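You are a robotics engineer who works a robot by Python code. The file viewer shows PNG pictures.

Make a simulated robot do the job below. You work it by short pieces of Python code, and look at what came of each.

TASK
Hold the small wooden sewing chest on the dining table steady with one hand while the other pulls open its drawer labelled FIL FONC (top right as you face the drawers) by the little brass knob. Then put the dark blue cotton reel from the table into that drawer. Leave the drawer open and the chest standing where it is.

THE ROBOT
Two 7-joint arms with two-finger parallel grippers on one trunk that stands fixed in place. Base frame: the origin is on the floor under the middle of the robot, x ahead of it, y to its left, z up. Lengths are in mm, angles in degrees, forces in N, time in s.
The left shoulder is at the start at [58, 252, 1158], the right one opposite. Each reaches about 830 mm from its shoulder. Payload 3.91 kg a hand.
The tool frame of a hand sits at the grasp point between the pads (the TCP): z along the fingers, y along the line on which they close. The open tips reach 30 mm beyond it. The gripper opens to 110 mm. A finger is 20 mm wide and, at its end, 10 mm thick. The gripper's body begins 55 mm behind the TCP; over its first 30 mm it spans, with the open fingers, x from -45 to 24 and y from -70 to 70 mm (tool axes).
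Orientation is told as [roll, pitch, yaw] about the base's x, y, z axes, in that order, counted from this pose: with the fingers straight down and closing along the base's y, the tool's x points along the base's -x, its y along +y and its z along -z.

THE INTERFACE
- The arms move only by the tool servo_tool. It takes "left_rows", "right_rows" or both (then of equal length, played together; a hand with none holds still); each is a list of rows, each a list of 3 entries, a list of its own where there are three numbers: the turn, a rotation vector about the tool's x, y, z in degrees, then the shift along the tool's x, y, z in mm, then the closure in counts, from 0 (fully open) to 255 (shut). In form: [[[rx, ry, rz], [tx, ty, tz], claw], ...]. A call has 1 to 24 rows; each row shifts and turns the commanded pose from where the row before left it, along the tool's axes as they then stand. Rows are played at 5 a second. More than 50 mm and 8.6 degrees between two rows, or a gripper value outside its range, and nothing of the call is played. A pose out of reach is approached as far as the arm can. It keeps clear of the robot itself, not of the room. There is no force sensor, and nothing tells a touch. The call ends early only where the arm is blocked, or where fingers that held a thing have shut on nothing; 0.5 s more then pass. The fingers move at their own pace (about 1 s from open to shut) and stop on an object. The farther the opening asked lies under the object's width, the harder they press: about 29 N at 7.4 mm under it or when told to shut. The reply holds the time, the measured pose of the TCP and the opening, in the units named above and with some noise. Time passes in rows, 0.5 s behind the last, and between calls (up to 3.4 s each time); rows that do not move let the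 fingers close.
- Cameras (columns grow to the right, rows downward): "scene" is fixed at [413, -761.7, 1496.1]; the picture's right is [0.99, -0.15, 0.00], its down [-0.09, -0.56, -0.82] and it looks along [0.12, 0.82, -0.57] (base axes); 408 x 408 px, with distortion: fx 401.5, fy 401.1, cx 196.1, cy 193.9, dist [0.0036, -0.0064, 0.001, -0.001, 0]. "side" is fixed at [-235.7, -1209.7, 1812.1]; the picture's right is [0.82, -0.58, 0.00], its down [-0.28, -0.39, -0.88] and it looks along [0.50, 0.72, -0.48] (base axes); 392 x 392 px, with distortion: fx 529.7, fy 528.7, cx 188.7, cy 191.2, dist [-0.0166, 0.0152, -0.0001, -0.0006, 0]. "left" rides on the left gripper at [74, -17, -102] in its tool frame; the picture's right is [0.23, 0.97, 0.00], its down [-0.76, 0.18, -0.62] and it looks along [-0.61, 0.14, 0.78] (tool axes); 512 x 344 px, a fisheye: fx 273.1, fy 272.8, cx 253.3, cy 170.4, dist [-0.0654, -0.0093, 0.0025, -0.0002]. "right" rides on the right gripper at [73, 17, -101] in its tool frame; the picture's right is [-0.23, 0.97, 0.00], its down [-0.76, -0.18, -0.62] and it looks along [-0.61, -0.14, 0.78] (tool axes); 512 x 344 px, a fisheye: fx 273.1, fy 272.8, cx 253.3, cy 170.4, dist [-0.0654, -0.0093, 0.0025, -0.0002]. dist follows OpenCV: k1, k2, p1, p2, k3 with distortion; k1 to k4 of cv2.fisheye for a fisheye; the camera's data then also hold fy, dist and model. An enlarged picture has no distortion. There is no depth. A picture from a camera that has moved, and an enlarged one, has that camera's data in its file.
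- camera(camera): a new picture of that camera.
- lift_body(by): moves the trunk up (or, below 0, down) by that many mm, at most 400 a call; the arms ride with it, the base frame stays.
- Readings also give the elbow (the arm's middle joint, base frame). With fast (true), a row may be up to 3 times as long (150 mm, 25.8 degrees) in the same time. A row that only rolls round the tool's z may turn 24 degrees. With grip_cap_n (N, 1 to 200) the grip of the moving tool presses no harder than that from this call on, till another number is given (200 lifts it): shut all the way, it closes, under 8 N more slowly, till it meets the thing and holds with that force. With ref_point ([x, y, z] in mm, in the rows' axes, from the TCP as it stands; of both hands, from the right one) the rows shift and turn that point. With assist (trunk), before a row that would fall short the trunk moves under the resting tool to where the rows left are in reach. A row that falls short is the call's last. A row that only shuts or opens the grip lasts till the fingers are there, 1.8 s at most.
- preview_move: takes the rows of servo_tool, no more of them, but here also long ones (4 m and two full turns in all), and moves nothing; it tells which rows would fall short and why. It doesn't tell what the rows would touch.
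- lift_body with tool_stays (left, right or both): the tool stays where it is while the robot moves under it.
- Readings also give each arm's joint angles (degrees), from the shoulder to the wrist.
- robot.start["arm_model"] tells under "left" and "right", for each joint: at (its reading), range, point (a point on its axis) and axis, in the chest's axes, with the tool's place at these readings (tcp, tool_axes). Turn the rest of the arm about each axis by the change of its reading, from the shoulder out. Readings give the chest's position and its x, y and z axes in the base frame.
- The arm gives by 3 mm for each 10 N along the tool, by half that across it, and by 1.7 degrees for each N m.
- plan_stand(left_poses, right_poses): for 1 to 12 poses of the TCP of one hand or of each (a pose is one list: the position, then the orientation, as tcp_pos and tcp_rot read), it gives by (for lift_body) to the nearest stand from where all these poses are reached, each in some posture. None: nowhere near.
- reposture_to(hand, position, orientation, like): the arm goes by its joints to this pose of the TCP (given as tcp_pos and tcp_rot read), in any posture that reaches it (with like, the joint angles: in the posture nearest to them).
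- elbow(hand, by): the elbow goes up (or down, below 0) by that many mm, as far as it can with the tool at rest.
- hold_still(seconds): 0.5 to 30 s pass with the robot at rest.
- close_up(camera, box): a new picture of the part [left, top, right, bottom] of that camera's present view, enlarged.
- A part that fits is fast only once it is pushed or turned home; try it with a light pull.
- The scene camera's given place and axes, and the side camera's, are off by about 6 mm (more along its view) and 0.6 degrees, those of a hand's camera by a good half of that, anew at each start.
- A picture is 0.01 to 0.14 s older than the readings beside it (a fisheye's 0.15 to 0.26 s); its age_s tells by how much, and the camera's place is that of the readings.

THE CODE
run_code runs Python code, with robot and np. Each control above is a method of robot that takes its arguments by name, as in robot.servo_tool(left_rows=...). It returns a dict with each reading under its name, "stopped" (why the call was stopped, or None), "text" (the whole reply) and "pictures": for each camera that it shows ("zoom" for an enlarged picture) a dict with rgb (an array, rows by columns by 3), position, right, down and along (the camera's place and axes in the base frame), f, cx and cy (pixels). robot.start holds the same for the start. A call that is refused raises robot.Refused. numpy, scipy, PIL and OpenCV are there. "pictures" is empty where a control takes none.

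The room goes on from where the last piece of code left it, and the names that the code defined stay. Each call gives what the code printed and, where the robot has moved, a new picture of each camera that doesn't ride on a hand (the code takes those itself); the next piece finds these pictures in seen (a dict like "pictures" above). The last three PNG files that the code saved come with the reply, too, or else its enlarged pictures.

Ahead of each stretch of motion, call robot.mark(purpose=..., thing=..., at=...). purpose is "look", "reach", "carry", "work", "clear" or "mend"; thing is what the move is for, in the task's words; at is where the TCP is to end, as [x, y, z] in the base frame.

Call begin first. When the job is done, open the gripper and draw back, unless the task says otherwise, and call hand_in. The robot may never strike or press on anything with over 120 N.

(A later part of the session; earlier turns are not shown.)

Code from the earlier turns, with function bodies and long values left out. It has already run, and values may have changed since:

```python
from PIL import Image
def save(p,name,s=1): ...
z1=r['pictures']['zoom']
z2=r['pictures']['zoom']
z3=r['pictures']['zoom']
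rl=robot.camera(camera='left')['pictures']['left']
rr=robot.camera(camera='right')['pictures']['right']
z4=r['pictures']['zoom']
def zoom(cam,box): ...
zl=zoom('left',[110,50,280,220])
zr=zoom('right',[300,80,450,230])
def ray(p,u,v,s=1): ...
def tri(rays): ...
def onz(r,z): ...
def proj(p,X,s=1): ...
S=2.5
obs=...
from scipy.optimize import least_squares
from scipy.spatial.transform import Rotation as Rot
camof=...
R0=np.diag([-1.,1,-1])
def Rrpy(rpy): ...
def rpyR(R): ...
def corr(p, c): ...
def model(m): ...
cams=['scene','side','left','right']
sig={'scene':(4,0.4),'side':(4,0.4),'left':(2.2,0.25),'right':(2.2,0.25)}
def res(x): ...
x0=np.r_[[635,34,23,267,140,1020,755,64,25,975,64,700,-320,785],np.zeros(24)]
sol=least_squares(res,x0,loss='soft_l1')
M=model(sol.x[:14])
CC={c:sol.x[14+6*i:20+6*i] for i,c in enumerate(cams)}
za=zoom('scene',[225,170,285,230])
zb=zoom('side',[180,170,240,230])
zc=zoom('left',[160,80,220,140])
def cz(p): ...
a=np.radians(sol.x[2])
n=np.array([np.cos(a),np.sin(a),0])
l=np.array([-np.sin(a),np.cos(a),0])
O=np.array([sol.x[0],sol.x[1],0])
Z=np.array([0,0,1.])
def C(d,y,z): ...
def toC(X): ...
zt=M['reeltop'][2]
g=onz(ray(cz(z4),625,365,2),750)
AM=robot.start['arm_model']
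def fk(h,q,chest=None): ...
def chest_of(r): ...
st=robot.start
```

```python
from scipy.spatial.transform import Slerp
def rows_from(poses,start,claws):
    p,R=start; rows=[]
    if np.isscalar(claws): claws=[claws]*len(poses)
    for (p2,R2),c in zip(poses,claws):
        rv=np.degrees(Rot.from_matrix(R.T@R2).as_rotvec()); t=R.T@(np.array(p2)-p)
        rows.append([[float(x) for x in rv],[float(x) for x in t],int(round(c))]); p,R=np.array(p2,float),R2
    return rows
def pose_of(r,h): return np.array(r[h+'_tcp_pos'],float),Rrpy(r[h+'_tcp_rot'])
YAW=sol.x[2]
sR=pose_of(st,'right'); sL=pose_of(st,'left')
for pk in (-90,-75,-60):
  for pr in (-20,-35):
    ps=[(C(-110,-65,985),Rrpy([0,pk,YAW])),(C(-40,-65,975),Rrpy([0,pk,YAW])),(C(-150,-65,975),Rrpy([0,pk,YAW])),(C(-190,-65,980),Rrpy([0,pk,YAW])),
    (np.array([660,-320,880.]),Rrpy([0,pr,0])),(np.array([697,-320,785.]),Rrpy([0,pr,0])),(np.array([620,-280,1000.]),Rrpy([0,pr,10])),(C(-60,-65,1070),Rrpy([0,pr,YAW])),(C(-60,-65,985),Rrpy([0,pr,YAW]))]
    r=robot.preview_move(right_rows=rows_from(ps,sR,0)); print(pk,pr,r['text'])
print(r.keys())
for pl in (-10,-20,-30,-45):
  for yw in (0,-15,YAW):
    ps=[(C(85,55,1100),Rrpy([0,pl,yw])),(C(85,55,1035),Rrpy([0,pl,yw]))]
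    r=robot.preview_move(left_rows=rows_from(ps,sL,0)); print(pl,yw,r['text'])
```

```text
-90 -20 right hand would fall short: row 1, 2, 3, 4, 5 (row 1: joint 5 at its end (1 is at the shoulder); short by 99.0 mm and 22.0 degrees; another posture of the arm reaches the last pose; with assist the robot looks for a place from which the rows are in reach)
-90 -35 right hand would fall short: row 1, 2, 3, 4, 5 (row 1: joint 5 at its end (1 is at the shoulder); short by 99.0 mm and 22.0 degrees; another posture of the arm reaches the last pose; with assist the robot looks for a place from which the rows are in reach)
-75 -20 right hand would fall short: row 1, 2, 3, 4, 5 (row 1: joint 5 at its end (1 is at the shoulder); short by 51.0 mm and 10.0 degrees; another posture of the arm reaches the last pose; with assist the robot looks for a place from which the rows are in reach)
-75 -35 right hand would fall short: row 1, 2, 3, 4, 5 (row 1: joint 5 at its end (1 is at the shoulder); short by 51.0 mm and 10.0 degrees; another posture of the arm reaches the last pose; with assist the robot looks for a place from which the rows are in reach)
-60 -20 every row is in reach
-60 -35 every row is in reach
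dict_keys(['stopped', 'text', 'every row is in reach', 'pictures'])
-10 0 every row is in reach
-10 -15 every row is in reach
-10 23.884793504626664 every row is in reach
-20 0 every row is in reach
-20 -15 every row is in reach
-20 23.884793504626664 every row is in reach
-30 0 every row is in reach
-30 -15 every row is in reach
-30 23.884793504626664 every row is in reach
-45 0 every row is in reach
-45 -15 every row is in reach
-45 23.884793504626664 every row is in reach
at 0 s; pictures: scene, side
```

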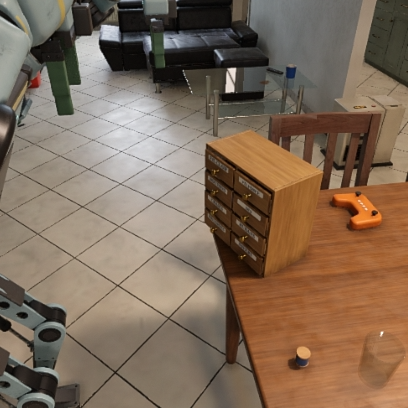

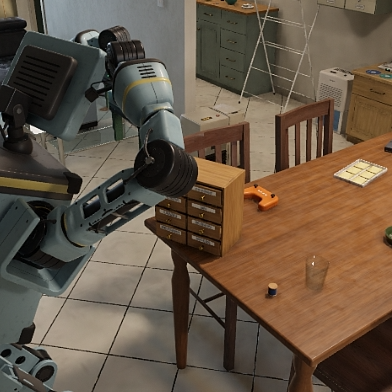

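```python
def ik(h,p,R,q0,chest,w=0.02,elbow_z=None):
    rg=np.array(AM[h]['range']); q0=np.clip(q0,rg[:,0]+1e-3,rg[:,1]-1e-3)
    def f(q):
        t,T,pts=fk(h,q,chest)
        e=np.r_[t-p,np.degrees(Rot.from_matrix(R.T@T).as_rotvec())*3,(q-q0)*w]
        if elbow_z is not None: e=np.r_[e,(pts[3][2]-elbow_z)*0.2]
        return e
    s=least_squares(f,q0,bounds=(rg[:,0],rg[:,1])); return s.x,np.linalg.norm(s.fun[:6])
def interp(a,b,N):
    sl=Slerp([0,1],Rot.from_matrix([a[1],b[1]]))
    return [(a[0]+(b[0]-a[0])*t,sl(t).as_matrix()) for t in np.arange(1,N+1)/N]
ch=chest_of(st)
np.set_printoptions(precision=1,suppress=True,linewidth=160)
for pk in (-60,-50):
    pr=-25
    ps=[(C(-110,-65,1010),Rrpy([0,pk,YAW])),(C(-43,-65,982),Rrpy([0,pk,YAW])),(C(-150,-65,982),Rrpy([0,pk,YAW])),(C(-190,-65,1000),Rrpy([0,pk,YAW])),
    (np.array([660,-320,880.]),Rrpy([0,pr,0])),(np.array([697,-320,785.]),Rrpy([0,pr,0])),(np.array([620,-280,1000.]),Rrpy([0,pr,10])),(C(-60,-65,1070),Rrpy([0,pr,YAW])),(C(-60,-65,985),Rrpy([0,pr,YAW]))]
    q=np.array(st['right_joint angles']); cur=sR
    for P_ in ps:
        for p,R in interp(cur,P_,8): q,e=ik('right',p,R,q,ch)
        cur=P_; print(pk,P_[0],q,round(e,2),fk('right',q,ch)[2][3])
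q=np.array(st['left_joint angles']); cur=sL
for P_ in [(C(85,55,1100),Rrpy([0,-25,0])),(C(85,55,1040),Rrpy([0,-25,0]))]:
    for p,R in interp(cur,P_,8): q,e=ik('left',p,R,q,ch)
    cur=P_; print(P_[0],q,round(e,2),fk('left',q,ch)[2][3])
zg=zoom('scene',[30,20,130,120]); save(zg,'zg.png',2)
zh=zoom('scene',[120,0,200,80]); save(zh,'zh.png',2)
```

```text
-60 [ 566.3  -66.3 1010. ] [ 114.6   36.9  -99.7  118.1 -154.5   57.9  -99.2] 0.0 [ 341.8 -428.7 1153.2]
-60 [627.6 -39.2 982. ] [ 111.8   28.6 -100.3  101.6 -154.7   49.9 -101.5] 0.0 [ 363.5 -386.2 1138. ]
-60 [529.7 -82.5 982. ] [ 110.4   40.9 -101.2  125.5 -161.7   61.   -96. ] 0.0 [ 327.5 -448.2 1132.9]
-60 [ 493.1  -98.7 1000. ] [ 112.1   45.4 -100.8  134.3 -160.7   65.3  -95.4] 0.0 [ 312.  -468.9 1141.7]
-60 [ 660. -320.  880.] [ 112.1   43.4 -104.9   77.5 -105.4   53.5 -138.1] 0.01 [ 319.  -460.2 1139.4]
-60 [ 697. -320.  785.] [ 100.9   31.7 -103.9   53.8 -101.    43.7 -148.8] 0.0 [ 346.1 -402.4 1080.6]
-60 [ 620. -280. 1000.] [ 123.8   48.6 -100.8   92.8  -99.    65.3 -142.8] 0.0 [ 297.7 -482.9 1191.7]
-60 [ 612.   -46.1 1070. ] [ 128.3   20.   -95.6   83.4  -93.5   71.4 -138.4] 0.0 [ 372.4 -338.4 1232.1]
-60 [612.  -46.1 985. ] [ 121.4   20.3 -100.    85.4 -100.7   64.4 -134.7] 0.0 [ 378.7 -340.3 1191.5]
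-50 [ 566.3  -66.3 1010. ] [ 118.6   34.9  -99.3  114.5 -137.5   58.8 -107.5] 0.0 [ 347.4 -418.8 1173.8]
-50 [627.6 -39.2 982. ] [ 115.4   26.5 -100.3   97.8 -136.7   51.5 -112.3] 0.0 [ 368.9 -374.9 1157.5]
-50 [529.7 -82.5 982. ] [ 115.1   39.1 -100.8  122.6 -144.6   61.4 -102.9] 0.0 [ 334.9 -439.5 1155.4]
-50 [ 493.1  -98.7 1000. ] [ 117.2   43.6 -100.2  131.4 -143.6   65.4 -101.3] 0.0 [ 319.3 -460.6 1164.8]
-50 [ 660. -320.  880.] [ 111.6   43.5 -104.    77.5 -105.8   53.9 -138.2] 0.0 [ 318.5 -460.6 1137.5]
-50 [ 697. -320.  785.] [ 100.5   31.7 -103.1   53.8 -101.6   44.  -148.9] 0.0 [ 345.6 -402.7 1079.3]
-50 [ 620. -280. 1000.] [ 123.2   48.7  -99.9   92.8  -99.4   65.7 -142.9] 0.0 [ 297.8 -483.2 1189.6]
-50 [ 612.   -46.1 1070. ] [ 127.9   20.1  -94.9   83.4  -94.    71.9 -138.5] 0.0 [ 372.9 -338.6 1229.9]
-50 [612.  -46.1 985. ] [ 120.9   20.4  -99.3   85.4 -101.1   64.9 -134.8] 0.0 [ 378.8 -340.7 1189.1]
[ 696.   122.4 1100. ] [127.7  16.1 -93.   60.4  83.  -78.8  45.2] 0.0 [ 378.   314.9 1231. ]
[ 696.   122.4 1040. ] [122.9  17.5 -95.2  63.9  79.7 -73.9  48.6] 0.0 [ 381.3  323.1 1202.7]
at 0 s; pictures: zg.png, zh.png
```

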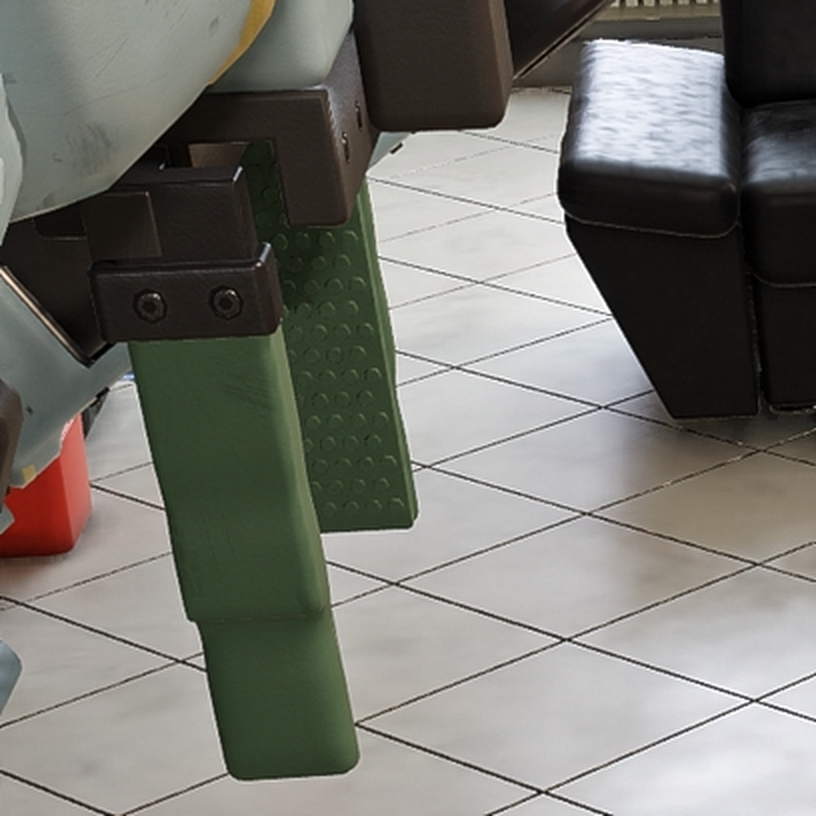

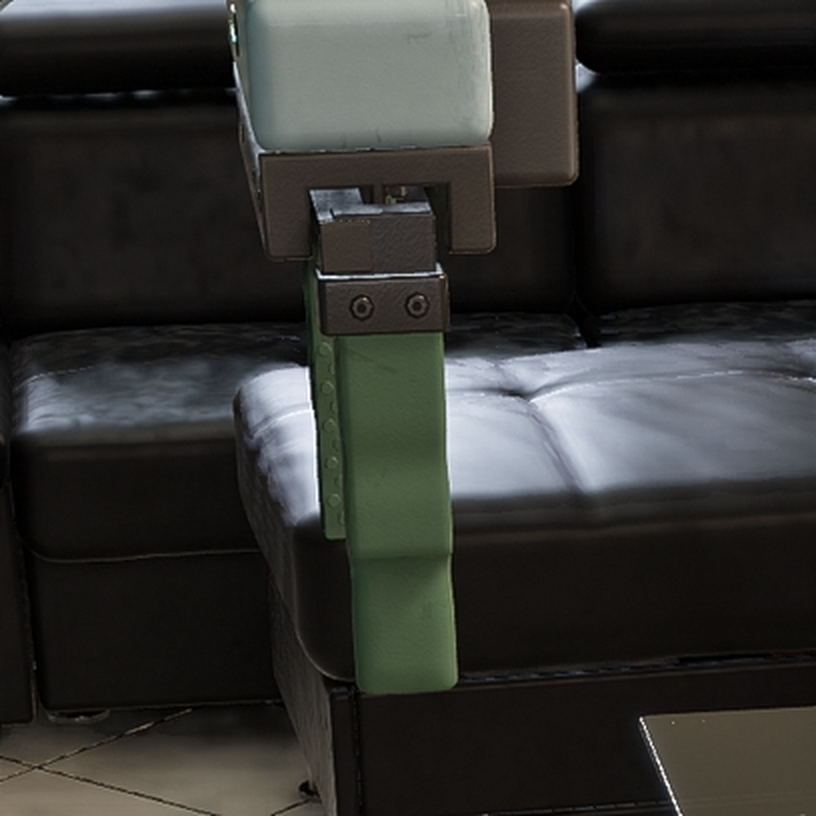

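```python
from scipy.interpolate import CubicSpline
CMD={'left':(sL[0].copy(),sL[1].copy()),'right':(sR[0].copy(),sR[1].copy())}
CLAW={'left':0,'right':0}
def ease(N):
    t=np.arange(1,N+1)/N; return 0.25*t+0.75*(0.5-0.5*np.cos(np.pi*t))
def bez(ctrl,ss):
    ctrl=np.array(ctrl,float); tt=np.linspace(0,1,400); pts=[]
    for t in tt:
        c=ctrl.copy()
        while len(c)>1: c=c[:-1]*(1-t)+c[1:]*t
        pts.append(c[0])
    pts=np.array(pts); L=np.r_[0,np.cumsum(np.linalg.norm(np.diff(pts,axis=0),axis=1))]
    return np.stack([np.interp(ss*L[-1],L,pts[:,i]) for i in range(3)],1)
def path(h,p,R,N,via=()):
    p0,Rs=CMD[h]; ss=ease(N); pts=bez([p0,*via,p],ss); sl=Slerp([0,1],Rot.from_matrix([Rs,R]))
    return [(pts[i],sl(min(1,ss[i])).as_matrix()) for i in range(N)]
def chk(rows): return round(max(np.linalg.norm(r[0]) for r in rows),1),round(max(np.linalg.norm(r[1]) for r in rows),1)
def go(h,poses,claws=None,show=True,**kw):
    if claws is None: claws=CLAW[h]
    rows=rows_from(poses,CMD[h],claws)
    r=robot.servo_tool(**{h+'_rows':rows},**kw)
    CMD[h]=(np.array(poses[-1][0],float),poses[-1][1]); CLAW[h]=rows[-1][2]
    if r['stopped']: print('STOPPED',r['stopped'])
    if show: print(r['text'])
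    print('cmd',CMD[h][0],rpyR(CMD[h][1]),'err',np.array(r[h+'_tcp_pos'])-CMD[h][0])
    return r
def prev(h,poses):
    rows=rows_from(poses,CMD[h],CLAW[h]); t=robot.preview_move(**{h+'_rows':rows})['text']; print(chk(rows),t); return 'every row is in reach' in t
RL=Rrpy([0,-25,10]); pL=C(82,40,1068)
ps=path('left',pL,RL,12,via=[pL+np.array([-50,0,110])])
if prev('left',ps):
    robot.mark(purpose='reach',thing='small wooden sewing chest',at=[float(x) for x in C(86,40,1043)])
    r=go('left',ps)
    l1=robot.camera(camera='left')['pictures']['left']; save(l1,'l1.png',2)
```

```text
(np.float64(3.2), np.float64(37.2)) every row is in reach
time: 3.0
left_tcp_pos: [697.7, 107.2, 1068.0]
left_tcp_rot: [0.0, -25.1, 9.9]
left_finger_gap: 109.8
left_joint angles: [128.9, 11.9, -101.8, 58.9, 85.3, -75.8, 58.1]
left_elbow: [383.0, 292.2, 1232.0]
right_tcp_pos: [319.5, -176.5, 1317.3]
right_tcp_rot: [-0.1, 0.0, 0.0]
right_finger_gap: 109.6
right_joint angles: [159.3, 38.9, -78.6, 103.8, -42.6, 115.2, -100.2]
right_elbow: [250.1, -436.4, 1358.1]
left joints allow a turn about the tool's z of: [230.0, -110.0]
trunk travel left (down, up): [-420.0, 95.0]
chest position: [40.3, 1.3, 1166.2]
chest axes: [[0.9082, 0.0, -0.4186], [0.0, 1.0, -0.0001], [0.4186, 0.0, 0.9082]]
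cmd [ 699.3  107.4 1068. ] [  0. -25.  10.] err [-1.6 -0.2  0. ]
at 3 s; pictures: scene, side, l1.png
```

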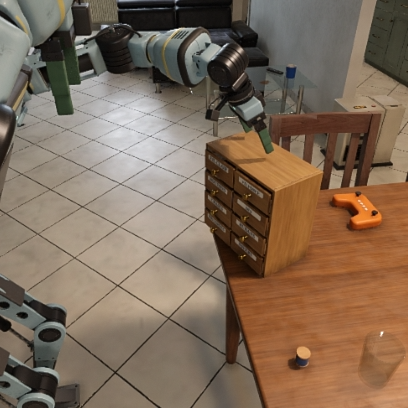

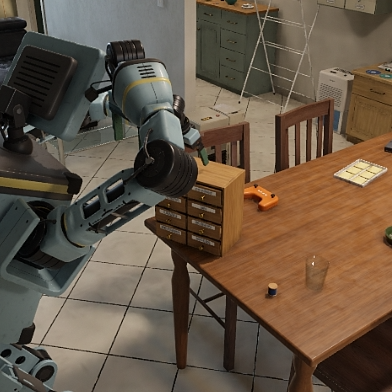

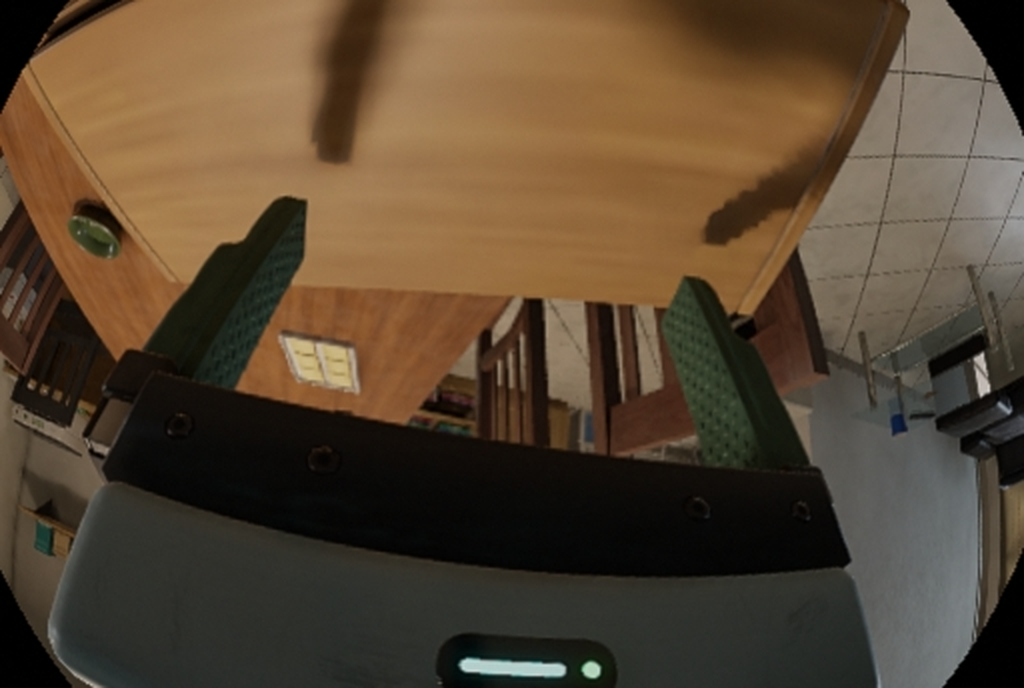

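```python
camof[id(l1)]='left'
for k in ('TFL','TFR','TBL','TBR'): print(k,proj(cz(l1),M[k],2))
obs['TFL'].append((l1,909,12,2)); obs['TBL'].append((l1,753,315,2)); obs['TBR'].append((l1,169,283,2)); obs['TFR'].append((l1,23,73,2))
sol2=least_squares(res,sol.x,loss='soft_l1')
np.set_printoptions(precision=2)
print(sol2.x[:14]); print(sol2.x[14:].reshape(4,6)); print(np.abs(sol2.fun).max(), sol2.fun.std())
print(np.sqrt(np.diag(np.linalg.inv(sol2.jac.T@sol2.jac)))[:14])
s1=zoom('scene',[185,100,345,260]); save(s1,'s1.png',2.5)
```

```text
TFL [909.2   0.9]
TFR [16.7 64.1]
TBL [751.9 311.3]
TBR [167.1 279.5]
[ 639.89   39.41   24.09  267.74  147.65 1018.56  753.94   64.81   23.01  971.48   63.52  704.39 -318.2   782.93]
[[10.31 -2.1  -6.    0.1  -0.3   0.11]
 [-1.07  1.66  5.64  0.02  0.02 -0.08]
 [ 1.81 -0.55 -2.66 -0.28  0.19 -0.03]
 [-0.73  0.5  -6.11  0.23  0.24  0.03]]
3.423085671578245 0.7710126831947806
[1.76 2.28 0.14 1.09 0.71 1.98 2.84 0.28 0.51 2.18 0.38 2.52 2.61 3.11]
at 3 s; pictures: s1.png
```

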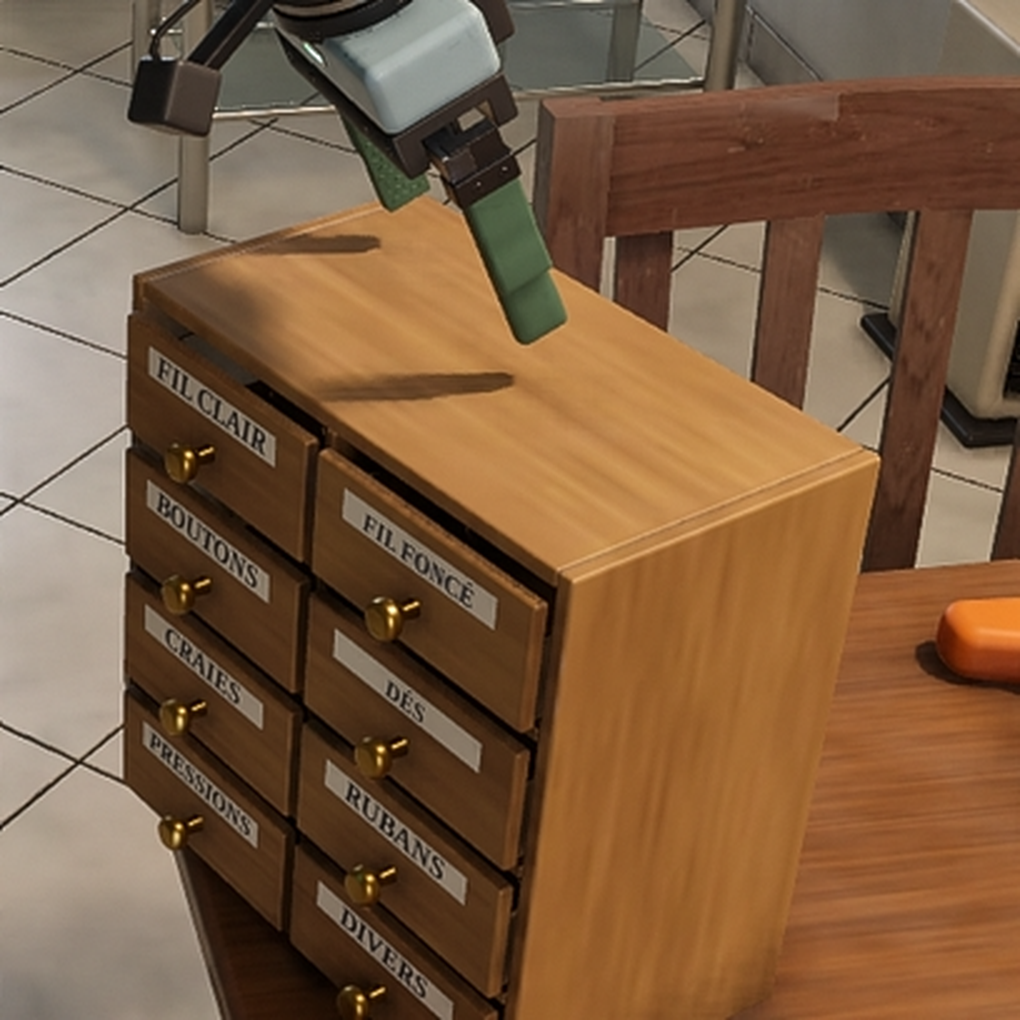

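```python
pL2=CMD['left'][0]+np.array([4.5,0.8,-23.0])
robot.mark(purpose='reach',thing='small wooden sewing chest',at=[float(x) for x in pL2])
r=go('left',path('left',pL2,RL,6))
l2=robot.camera(camera='left')['pictures']['left']; save(l2,'l2.png',2)
s2=zoom('scene',[185,100,345,260]); save(s2,'s2.png',2.5)
```

```text
time: 4.4
left_tcp_pos: [701.7, 107.5, 1051.0]
left_tcp_rot: [0.0, -25.2, 9.9]
left_finger_gap: 109.8
left_joint angles: [126.9, 11.6, -102.0, 57.9, 83.9, -74.3, 58.0]
left_elbow: [385.7, 290.2, 1223.4]
right_tcp_pos: [317.0, -177.5, 1317.8]
right_tcp_rot: [-0.1, -0.1, 0.0]
right_finger_gap: 109.6
right_joint angles: [159.2, 38.9, -78.6, 103.8, -42.6, 115.2, -100.2]
right_elbow: [250.1, -436.4, 1358.1]
left joints allow a turn about the tool's z of: [230.0, -110.0]
trunk travel left (down, up): [-420.0, 95.0]
chest position: [39.9, 0.5, 1164.7]
chest axes: [[0.9086, 0.0, -0.4176], [0.0, 1.0, 0.0], [0.4176, 0.0, 0.9086]]
cmd [ 703.83  108.23 1045.  ] [  0. -25.  10.] err [-2.13 -0.73  6.  ]
at 4 s; pictures: scene, side, l2.png, s2.png
```

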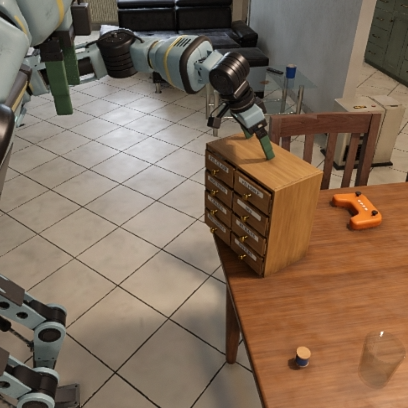

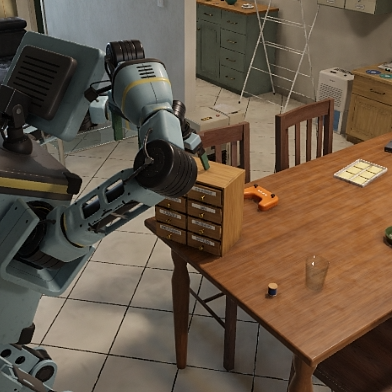

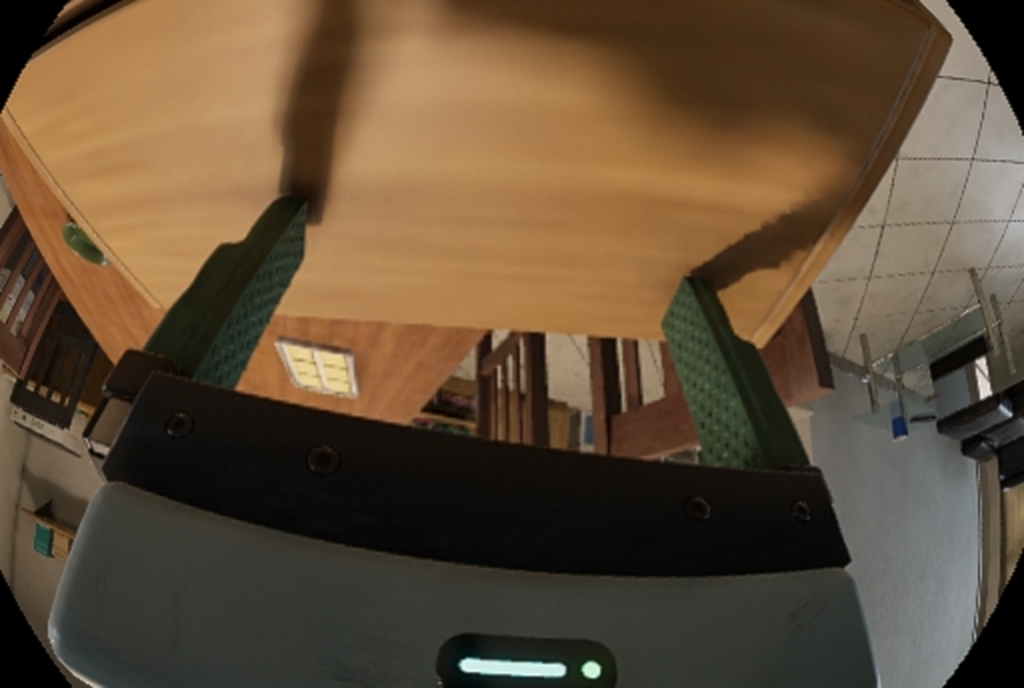

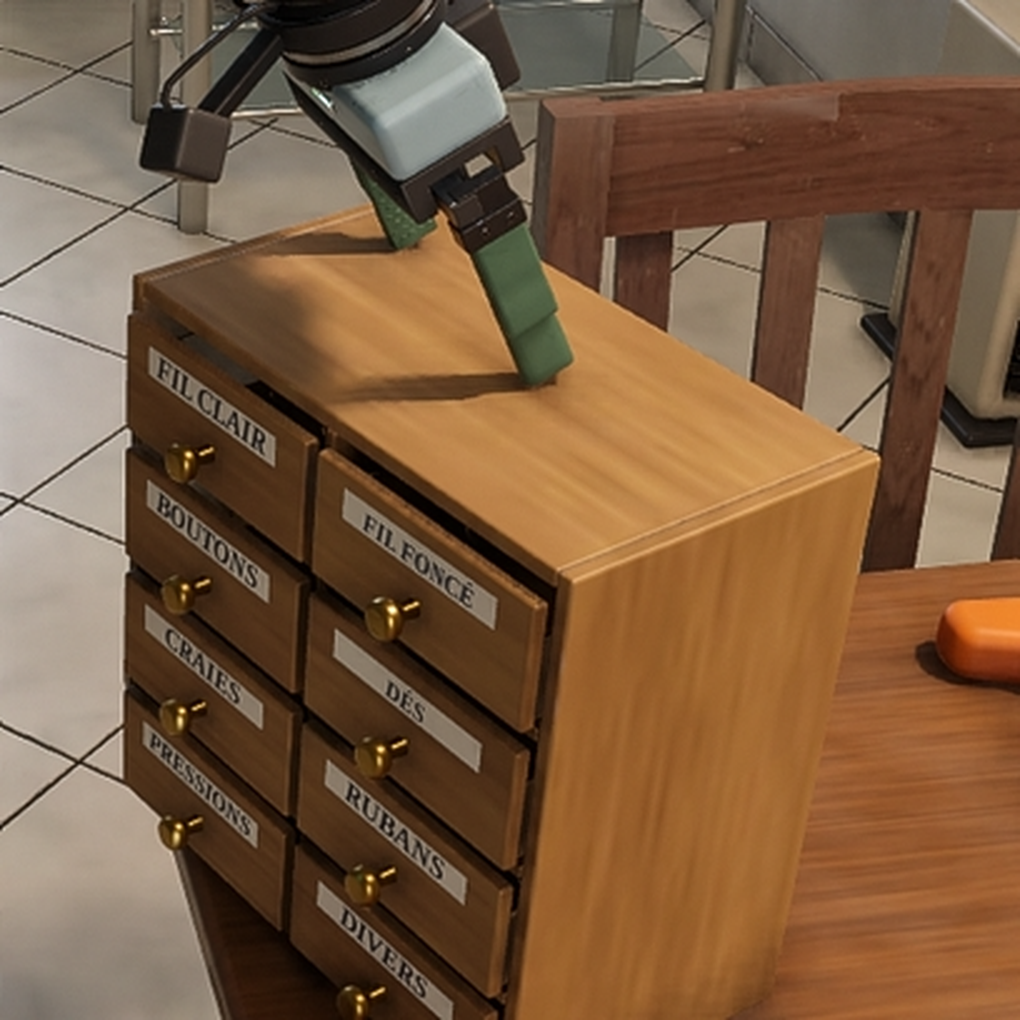

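```python
res0=res
def res(x): return np.r_[res0(x),(x[5]-1020.0)/1.0]
def update(s):
    global M,CC,n,l,O,YAW
    M=model(s.x[:14]); CC={c:s.x[14+6*i:20+6*i] for i,c in enumerate(cams)}
    YAW=s.x[2]; a=np.radians(YAW); n=np.array([np.cos(a),np.sin(a),0]); l=np.array([-np.sin(a),np.cos(a),0]); O=np.array([s.x[0],s.x[1],0])
sol3=least_squares(res,sol2.x,loss='soft_l1'); update(sol3); print(sol3.x[:14], M['kFONCE'])
RK=Rrpy([0,-60,YAW])
pG=M['kFONCE']-21.5*RK[:,2]+2*RK[:,0]; pPre=pG-40*RK[:,2]
ps=path('right',pPre,RK,16,via=[pPre-130*RK[:,2]])
cl=np.clip(np.linspace(0,200,16),0,160)
print(robot.preview_move(right_rows=rows_from(ps+[(pG,RK),(pG-110*n,RK)],CMD['right'],0))['text'])
if prev('right',ps):
    robot.mark(purpose='reach',thing='little brass knob of the FIL FONC drawer',at=[float(x) for x in pG])
    r=go('right',ps,cl)
    r1=robot.camera(camera='right')['pictures']['right']; save(r1,'r1.png',2); camof[id(r1)]='right'
    s3=zoom('scene',[185,140,285,240]); save(s3,'s3.png',2.5); camof[id(s3)]='scene'
    for k in M: print(k,proj(cz(r1),M[k],2))
```

```text
[ 639.87   38.94   24.07  267.44  147.47 1019.69  755.43   64.74   22.98  972.66   63.44  704.18 -318.3   784.33] [645.29 -29.53 972.66]
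every row is in reach
(np.float64(5.7), np.float64(39.0)) every row is in reach
time: 8.7
left_tcp_pos: [701.7, 107.5, 1051.0]
left_tcp_rot: [0.0, -25.2, 9.9]
left_finger_gap: 109.8
left_joint angles: [126.7, 11.5, -102.0, 57.8, 83.8, -74.2, 58.0]
left_elbow: [384.7, 290.9, 1222.1]
right_tcp_pos: [595.8, -53.1, 1002.5]
right_tcp_rot: [0.5, -60.0, 23.6]
right_finger_gap: 40.6
right_joint angles: [113.8, 33.0, -99.7, 110.3, -153.7, 54.0, -100.7]
right_elbow: [352.5, -409.4, 1147.1]
right joints allow a turn about the tool's z of: [330.0, -120.0]
trunk travel left (down, up): [-420.0, 95.0]
chest position: [39.2, 0.4, 1167.2]
chest axes: [[0.9094, 0.0, -0.416], [0.0, 1.0, 0.0], [0.416, 0.0, 0.9094]]
cmd [ 595.74  -51.66 1001.68] [  0.   -60.    24.07] err [ 0.06 -1.44  0.82]
TFL [943.   265.14]
TFR [377.09 371.71]
TBL [822.95 257.78]
TBR [451.67 325.88]
BFR [ 310.55 -107.83]
BBR [387.85 -11.23]
BFL [ 770.45 -159.96]
reeltop [-20.9   76.14]
kCLAIR [844.04 167.95]
kFONCE [511.48 217.49]
kBOU [797.37  19.78]
kDES [475.85  53.35]
kCRA [741.96 -92.9 ]
kRUB [447.8  -67.17]
kPRE [ 689.68 -170.14]
kDIV [ 428.09 -146.66]
at 9 s; pictures: scene, side, r1.png, s3.png
```

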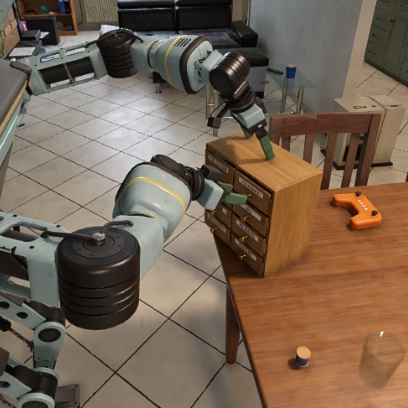

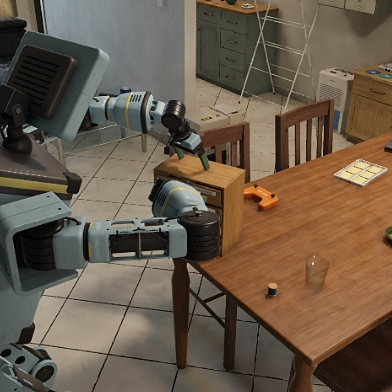

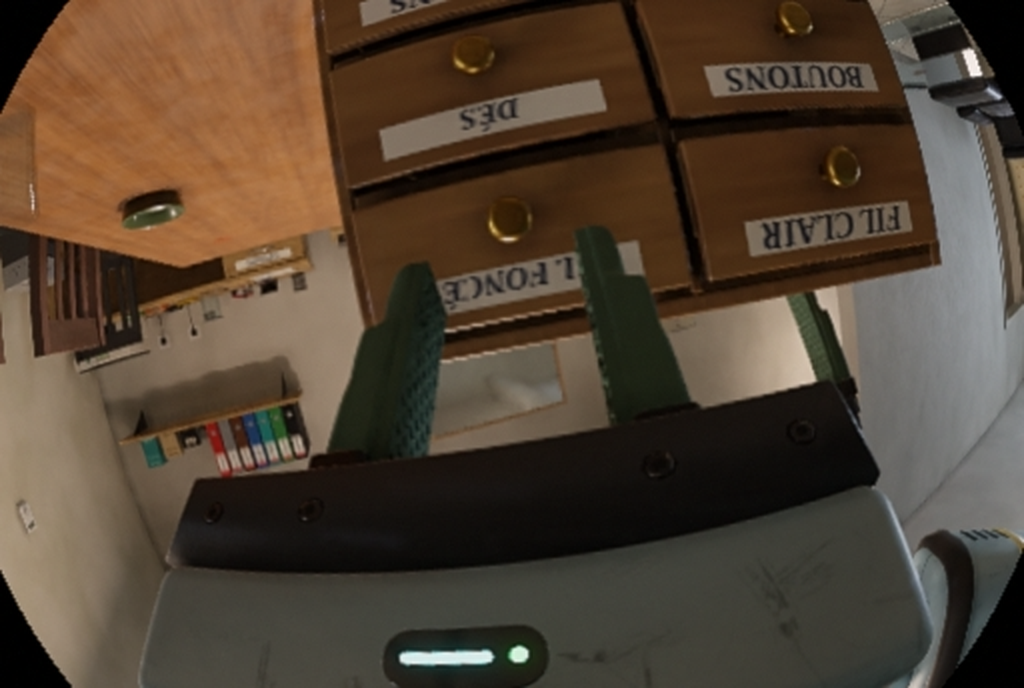

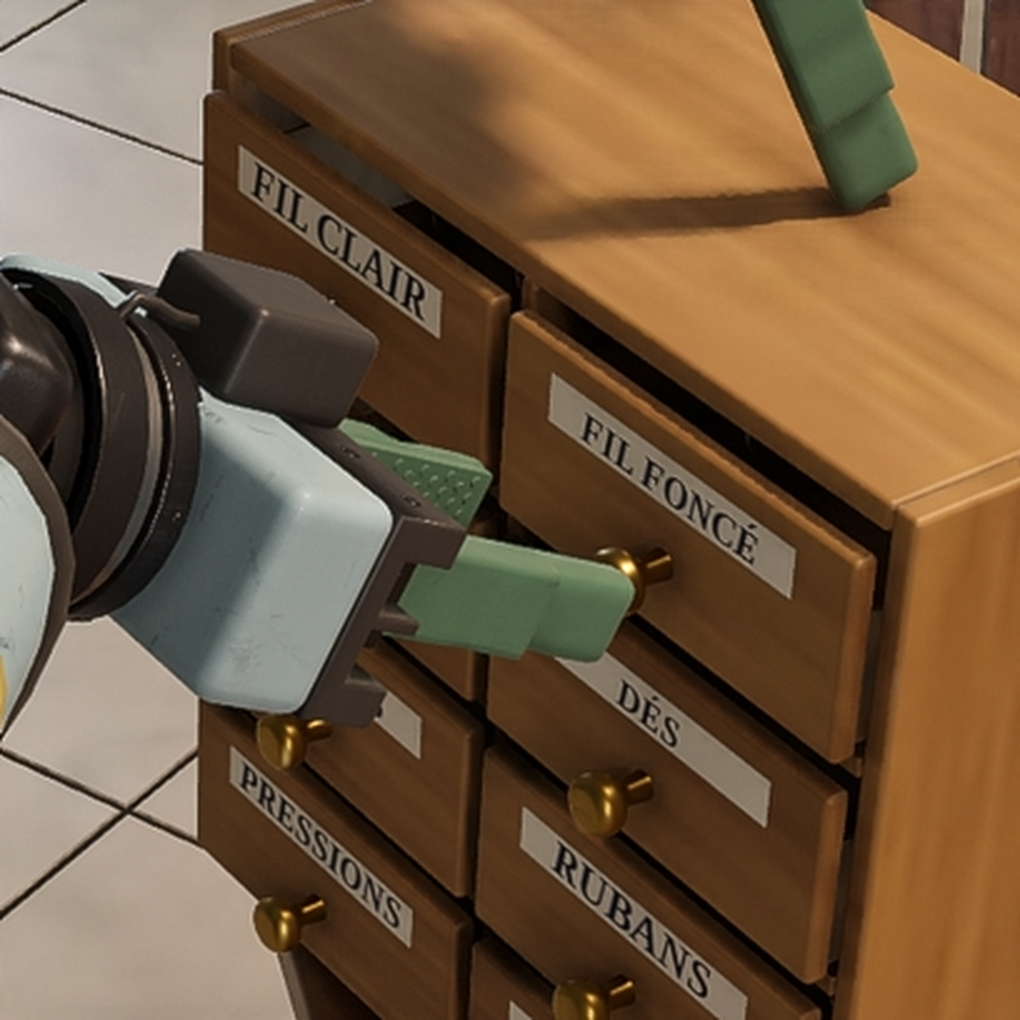

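```python
from PIL import ImageDraw
obs['kFONCE'].append((r1,510,219,2)); obs['kDES'].append((r1,474,54,2)); obs['kCLAIR'].append((r1,842,167,2)); obs['kBOU'].append((r1,795,18,2)); obs['TFL'].append((r1,941,264,2))
sol4=least_squares(res,sol3.x,loss='soft_l1'); update(sol4); print(sol4.x[:14], M['kFONCE']); print(sol4.x[14:].reshape(4,6))
pm,Rm=pose_of(r,'right')
print('knob in tool',Rm.T@(M['kFONCE']-pm), 'cmd', RK.T@(M['kFONCE']-CMD['right'][0]))
print('cam in tool',Rm.T@(r1['position']-pm))
def overlay(p,pts,name,s):
    im=Image.fromarray(p['rgb']); im=im.resize((int(im.width*s),int(im.height*s)),Image.LANCZOS); d=ImageDraw.Draw(im)
    for X in pts:
        u,v=proj(cz(p),X,s); d.ellipse([u-3,v-3,u+3,v+3],outline=(255,0,0))
    im.save(name)
def tips(pm,Rm,g): return [pm+Rm@np.array([x,sy*(g/2+t),30]) for x in (-10,10) for sy in (-1,1) for t in (0,)]
overlay(s3,tips(pm,Rm,40.6)+[M['kFONCE'],M['kDES'],M['TFR']],'o1.png',2.5)
rz=zoom('right',[190,70,330,190]); camof[id(rz)]='right'
overlay(rz,tips(pm,Rm,40.6)+[M['kFONCE']],'o2.png',2)
```

```text
[ 640.41   38.79   24.04  267.35  147.49 1019.68  755.39   64.71   23.04  972.78   63.49  704.46 -318.51  784.35] [645.72 -29.7  972.78]
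[[10.23 -2.8  -5.99  0.1  -0.25  0.14]
 [-1.25  1.36  6.78  0.04  0.05 -0.06]
 [ 0.89  0.34 -2.72 -0.29  0.18 -0.  ]
 [-0.24  1.11 -6.56  0.22  0.17  0.13]]
knob in tool [-1.82  0.91 62.6 ] cmd [-2.26 -0.33 61.72]
cam in tool [  73.09   17.44 -100.64]
at 9 s; pictures: o1.png, o2.png
```

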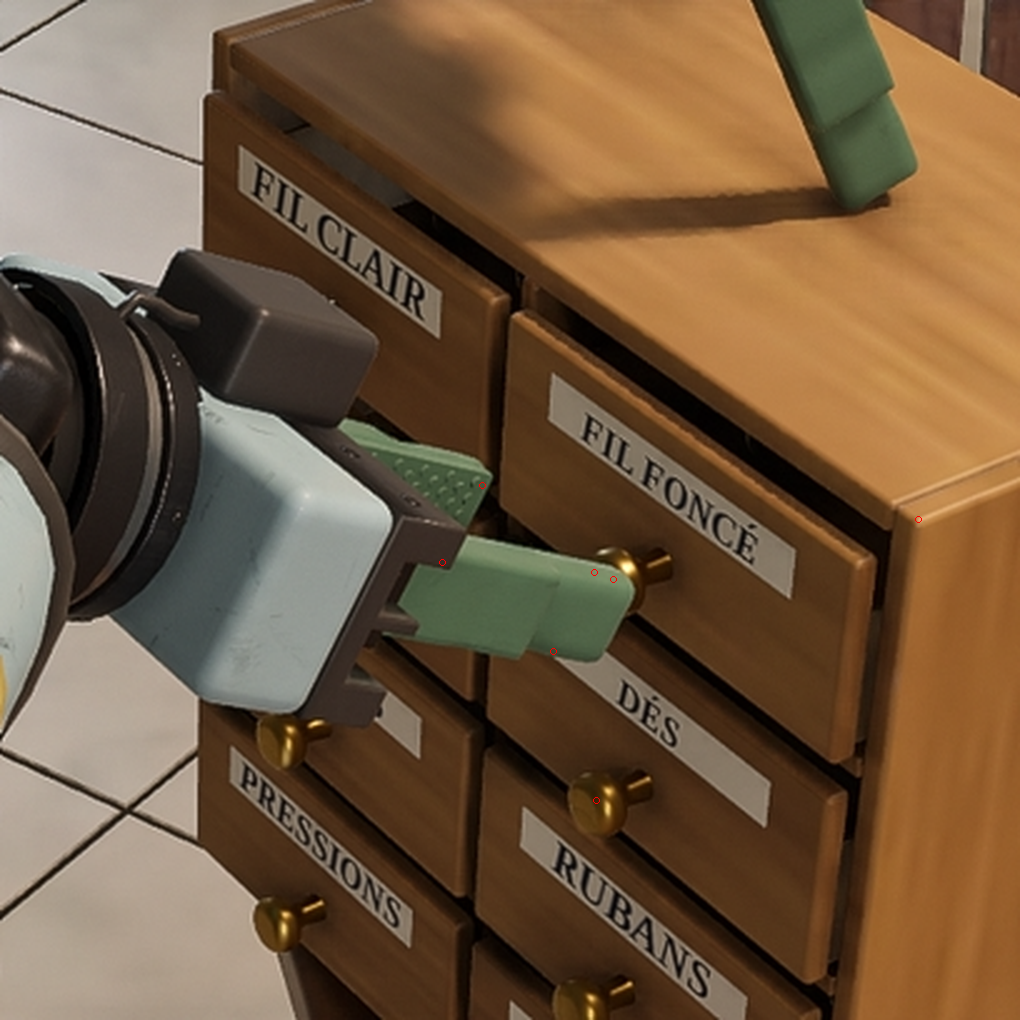

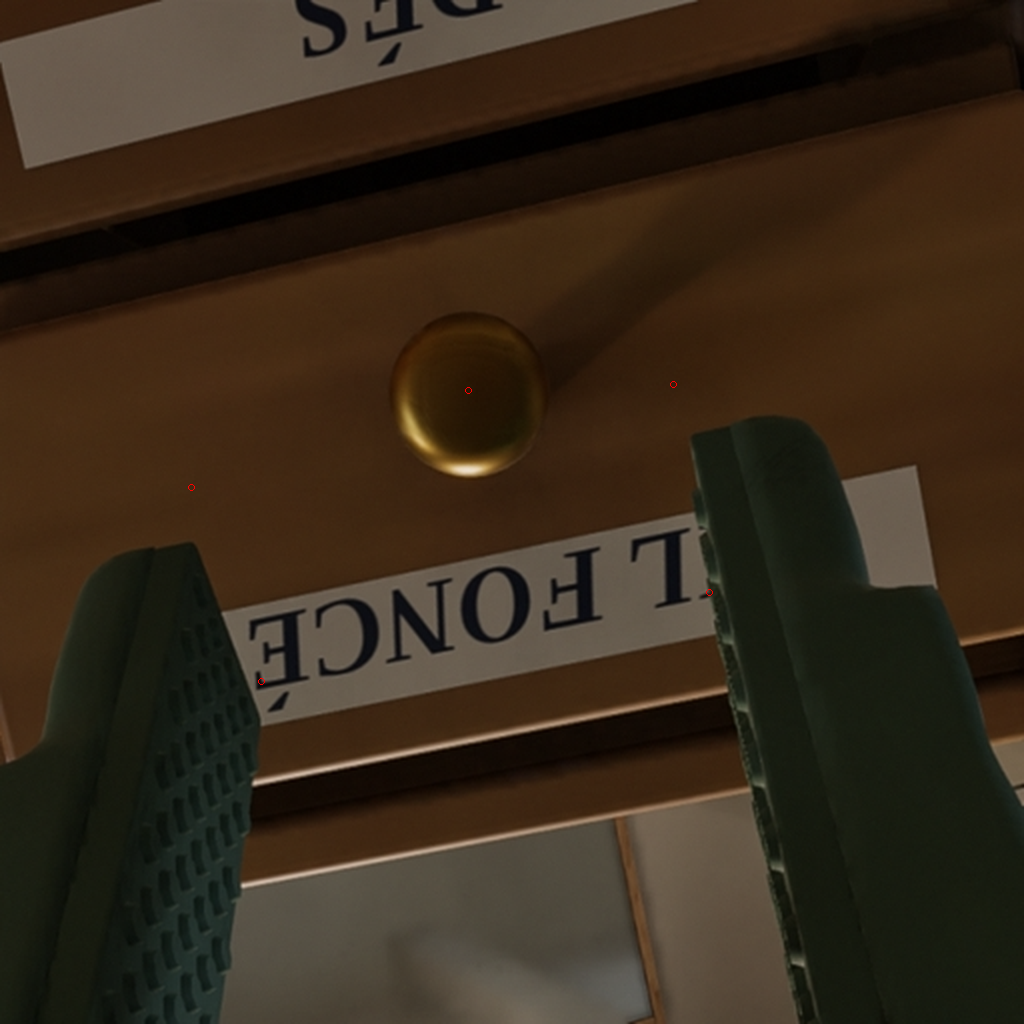

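```python
RK=Rrpy([0,-60,YAW])
kn=M['kFONCE']+np.array([0,0,-2.5])-0.5*n+0.3*l
pG=kn-21.5*RK[:,2]+1.5*RK[:,0]
robot.mark(purpose='reach',thing='little brass knob of the FIL FONC drawer',at=[float(x) for x in pG])
ps=path('right',pG,RK,6)
r=go('right',ps+[ps[-1]],[160,160,168,176,184,190,255])
rz2=zoom('right',[190,70,330,190]); camof[id(rz2)]='right'; save(rz2,'rz2.png',2)
s4=zoom('scene',[195,150,285,240]); save(s4,'s4.png',2.5); camof[id(s4)]='scene'
```

```text
time: 10.8
left_tcp_pos: [701.7, 107.5, 1051.0]
left_tcp_rot: [0.0, -25.2, 9.9]
left_finger_gap: 109.8
left_joint angles: [126.6, 11.5, -102.0, 57.8, 83.8, -74.1, 58.0]
left_elbow: [384.8, 289.1, 1221.2]
right_tcp_pos: [627.0, -35.7, 980.8]
right_tcp_rot: [0.2, -60.0, 23.8]
right_finger_gap: 14.8
right_joint angles: [111.8, 28.4, -101.0, 101.4, -155.0, 49.4, -100.9]
right_elbow: [365.5, -382.8, 1138.3]
right joints allow a turn about the tool's z of: [320.0, -120.0]
trunk travel left (down, up): [-420.0, 95.0]
chest position: [38.9, 0.5, 1167.6]
chest axes: [[0.9097, -0.0001, -0.4152], [0.0, 1.0, -0.0001], [0.4152, 0.0001, 0.9097]]
cmd [627.45 -37.52 979.73] [ -0.   -60.    24.04] err [-0.45  1.82  1.07]
at 11 s; pictures: scene, side, rz2.png, s4.png
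```

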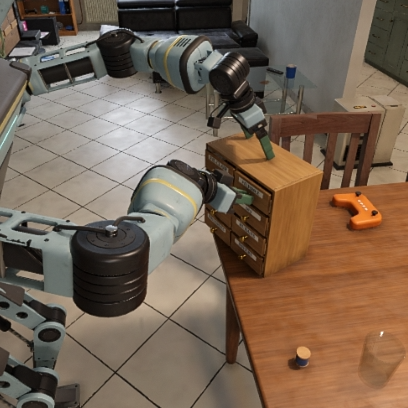

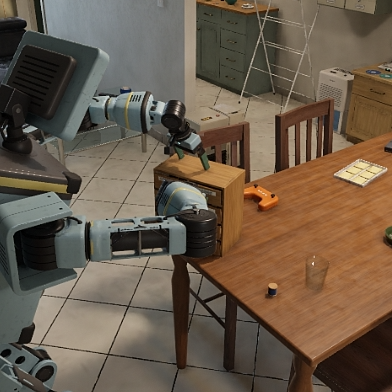

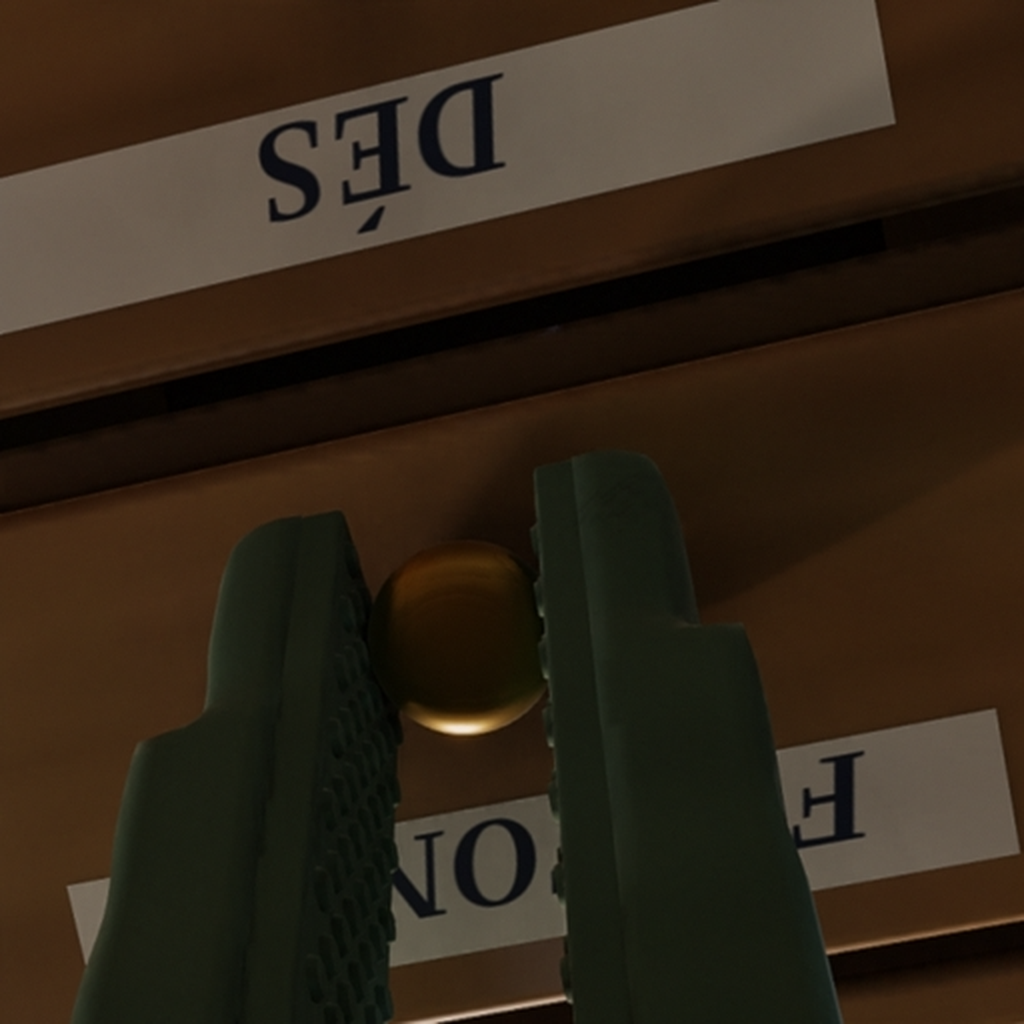

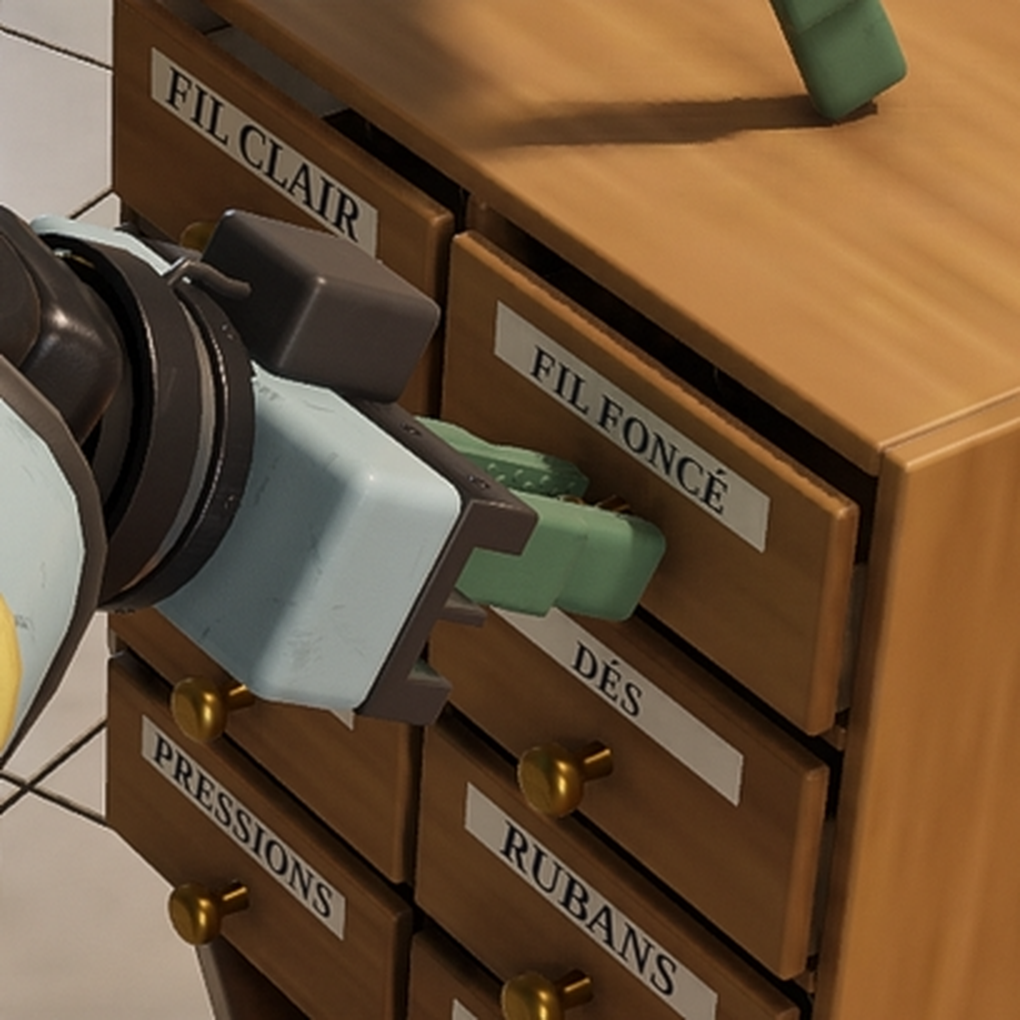

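```python
pP=pG-65*n+0.8*l+np.array([0,0,0.4])
ps=path('right',pP,RK,12)
if prev('right',ps):
    robot.mark(purpose='work',thing='drawer labelled FIL FONC, by its brass knob',at=[float(x) for x in pP])
    r=go('right',ps,255)
    rz3=zoom('right',[190,70,330,190]); camof[id(rz3)]='right'; save(rz3,'rz3.png',1.5)
    s5=zoom('scene',[185,100,345,260]); save(s5,'s5.png',2.5); camof[id(s5)]='scene'
    s6=zoom('side',[160,150,260,250]); save(s6,'s6.png',2.5); camof[id(s6)]='side'
```

```text
(np.float64(0.0), np.float64(7.7)) every row is in reach
time: 13.5
left_tcp_pos: [701.7, 107.5, 1051.0]
left_tcp_rot: [0.0, -25.2, 9.9]
left_finger_gap: 109.8
left_joint angles: [126.6, 11.5, -102.0, 57.8, 83.8, -74.2, 58.0]
left_elbow: [384.7, 290.8, 1222.8]
right_tcp_pos: [566.8, -62.7, 979.3]
right_tcp_rot: [0.1, -60.0, 23.8]
right_finger_gap: 14.8
right_joint angles: [110.7, 36.0, -100.7, 116.5, -159.5, 56.8, -97.5]
right_elbow: [346.0, -424.4, 1133.5]
right joints allow a turn about the tool's z of: [320.0, -100.0]
trunk travel left (down, up): [-420.0, 95.0]
chest position: [39.1, 0.6, 1167.6]
chest axes: [[0.9096, -0.0001, -0.4154], [0.0, 1.0, -0.0002], [0.4154, 0.0002, 0.9096]]
cmd [567.76 -63.26 980.13] [  0.   -60.    24.04] err [-0.96  0.56 -0.83]
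at 13 s; pictures: scene, side, rz3.png, s5.png, s6.png
```

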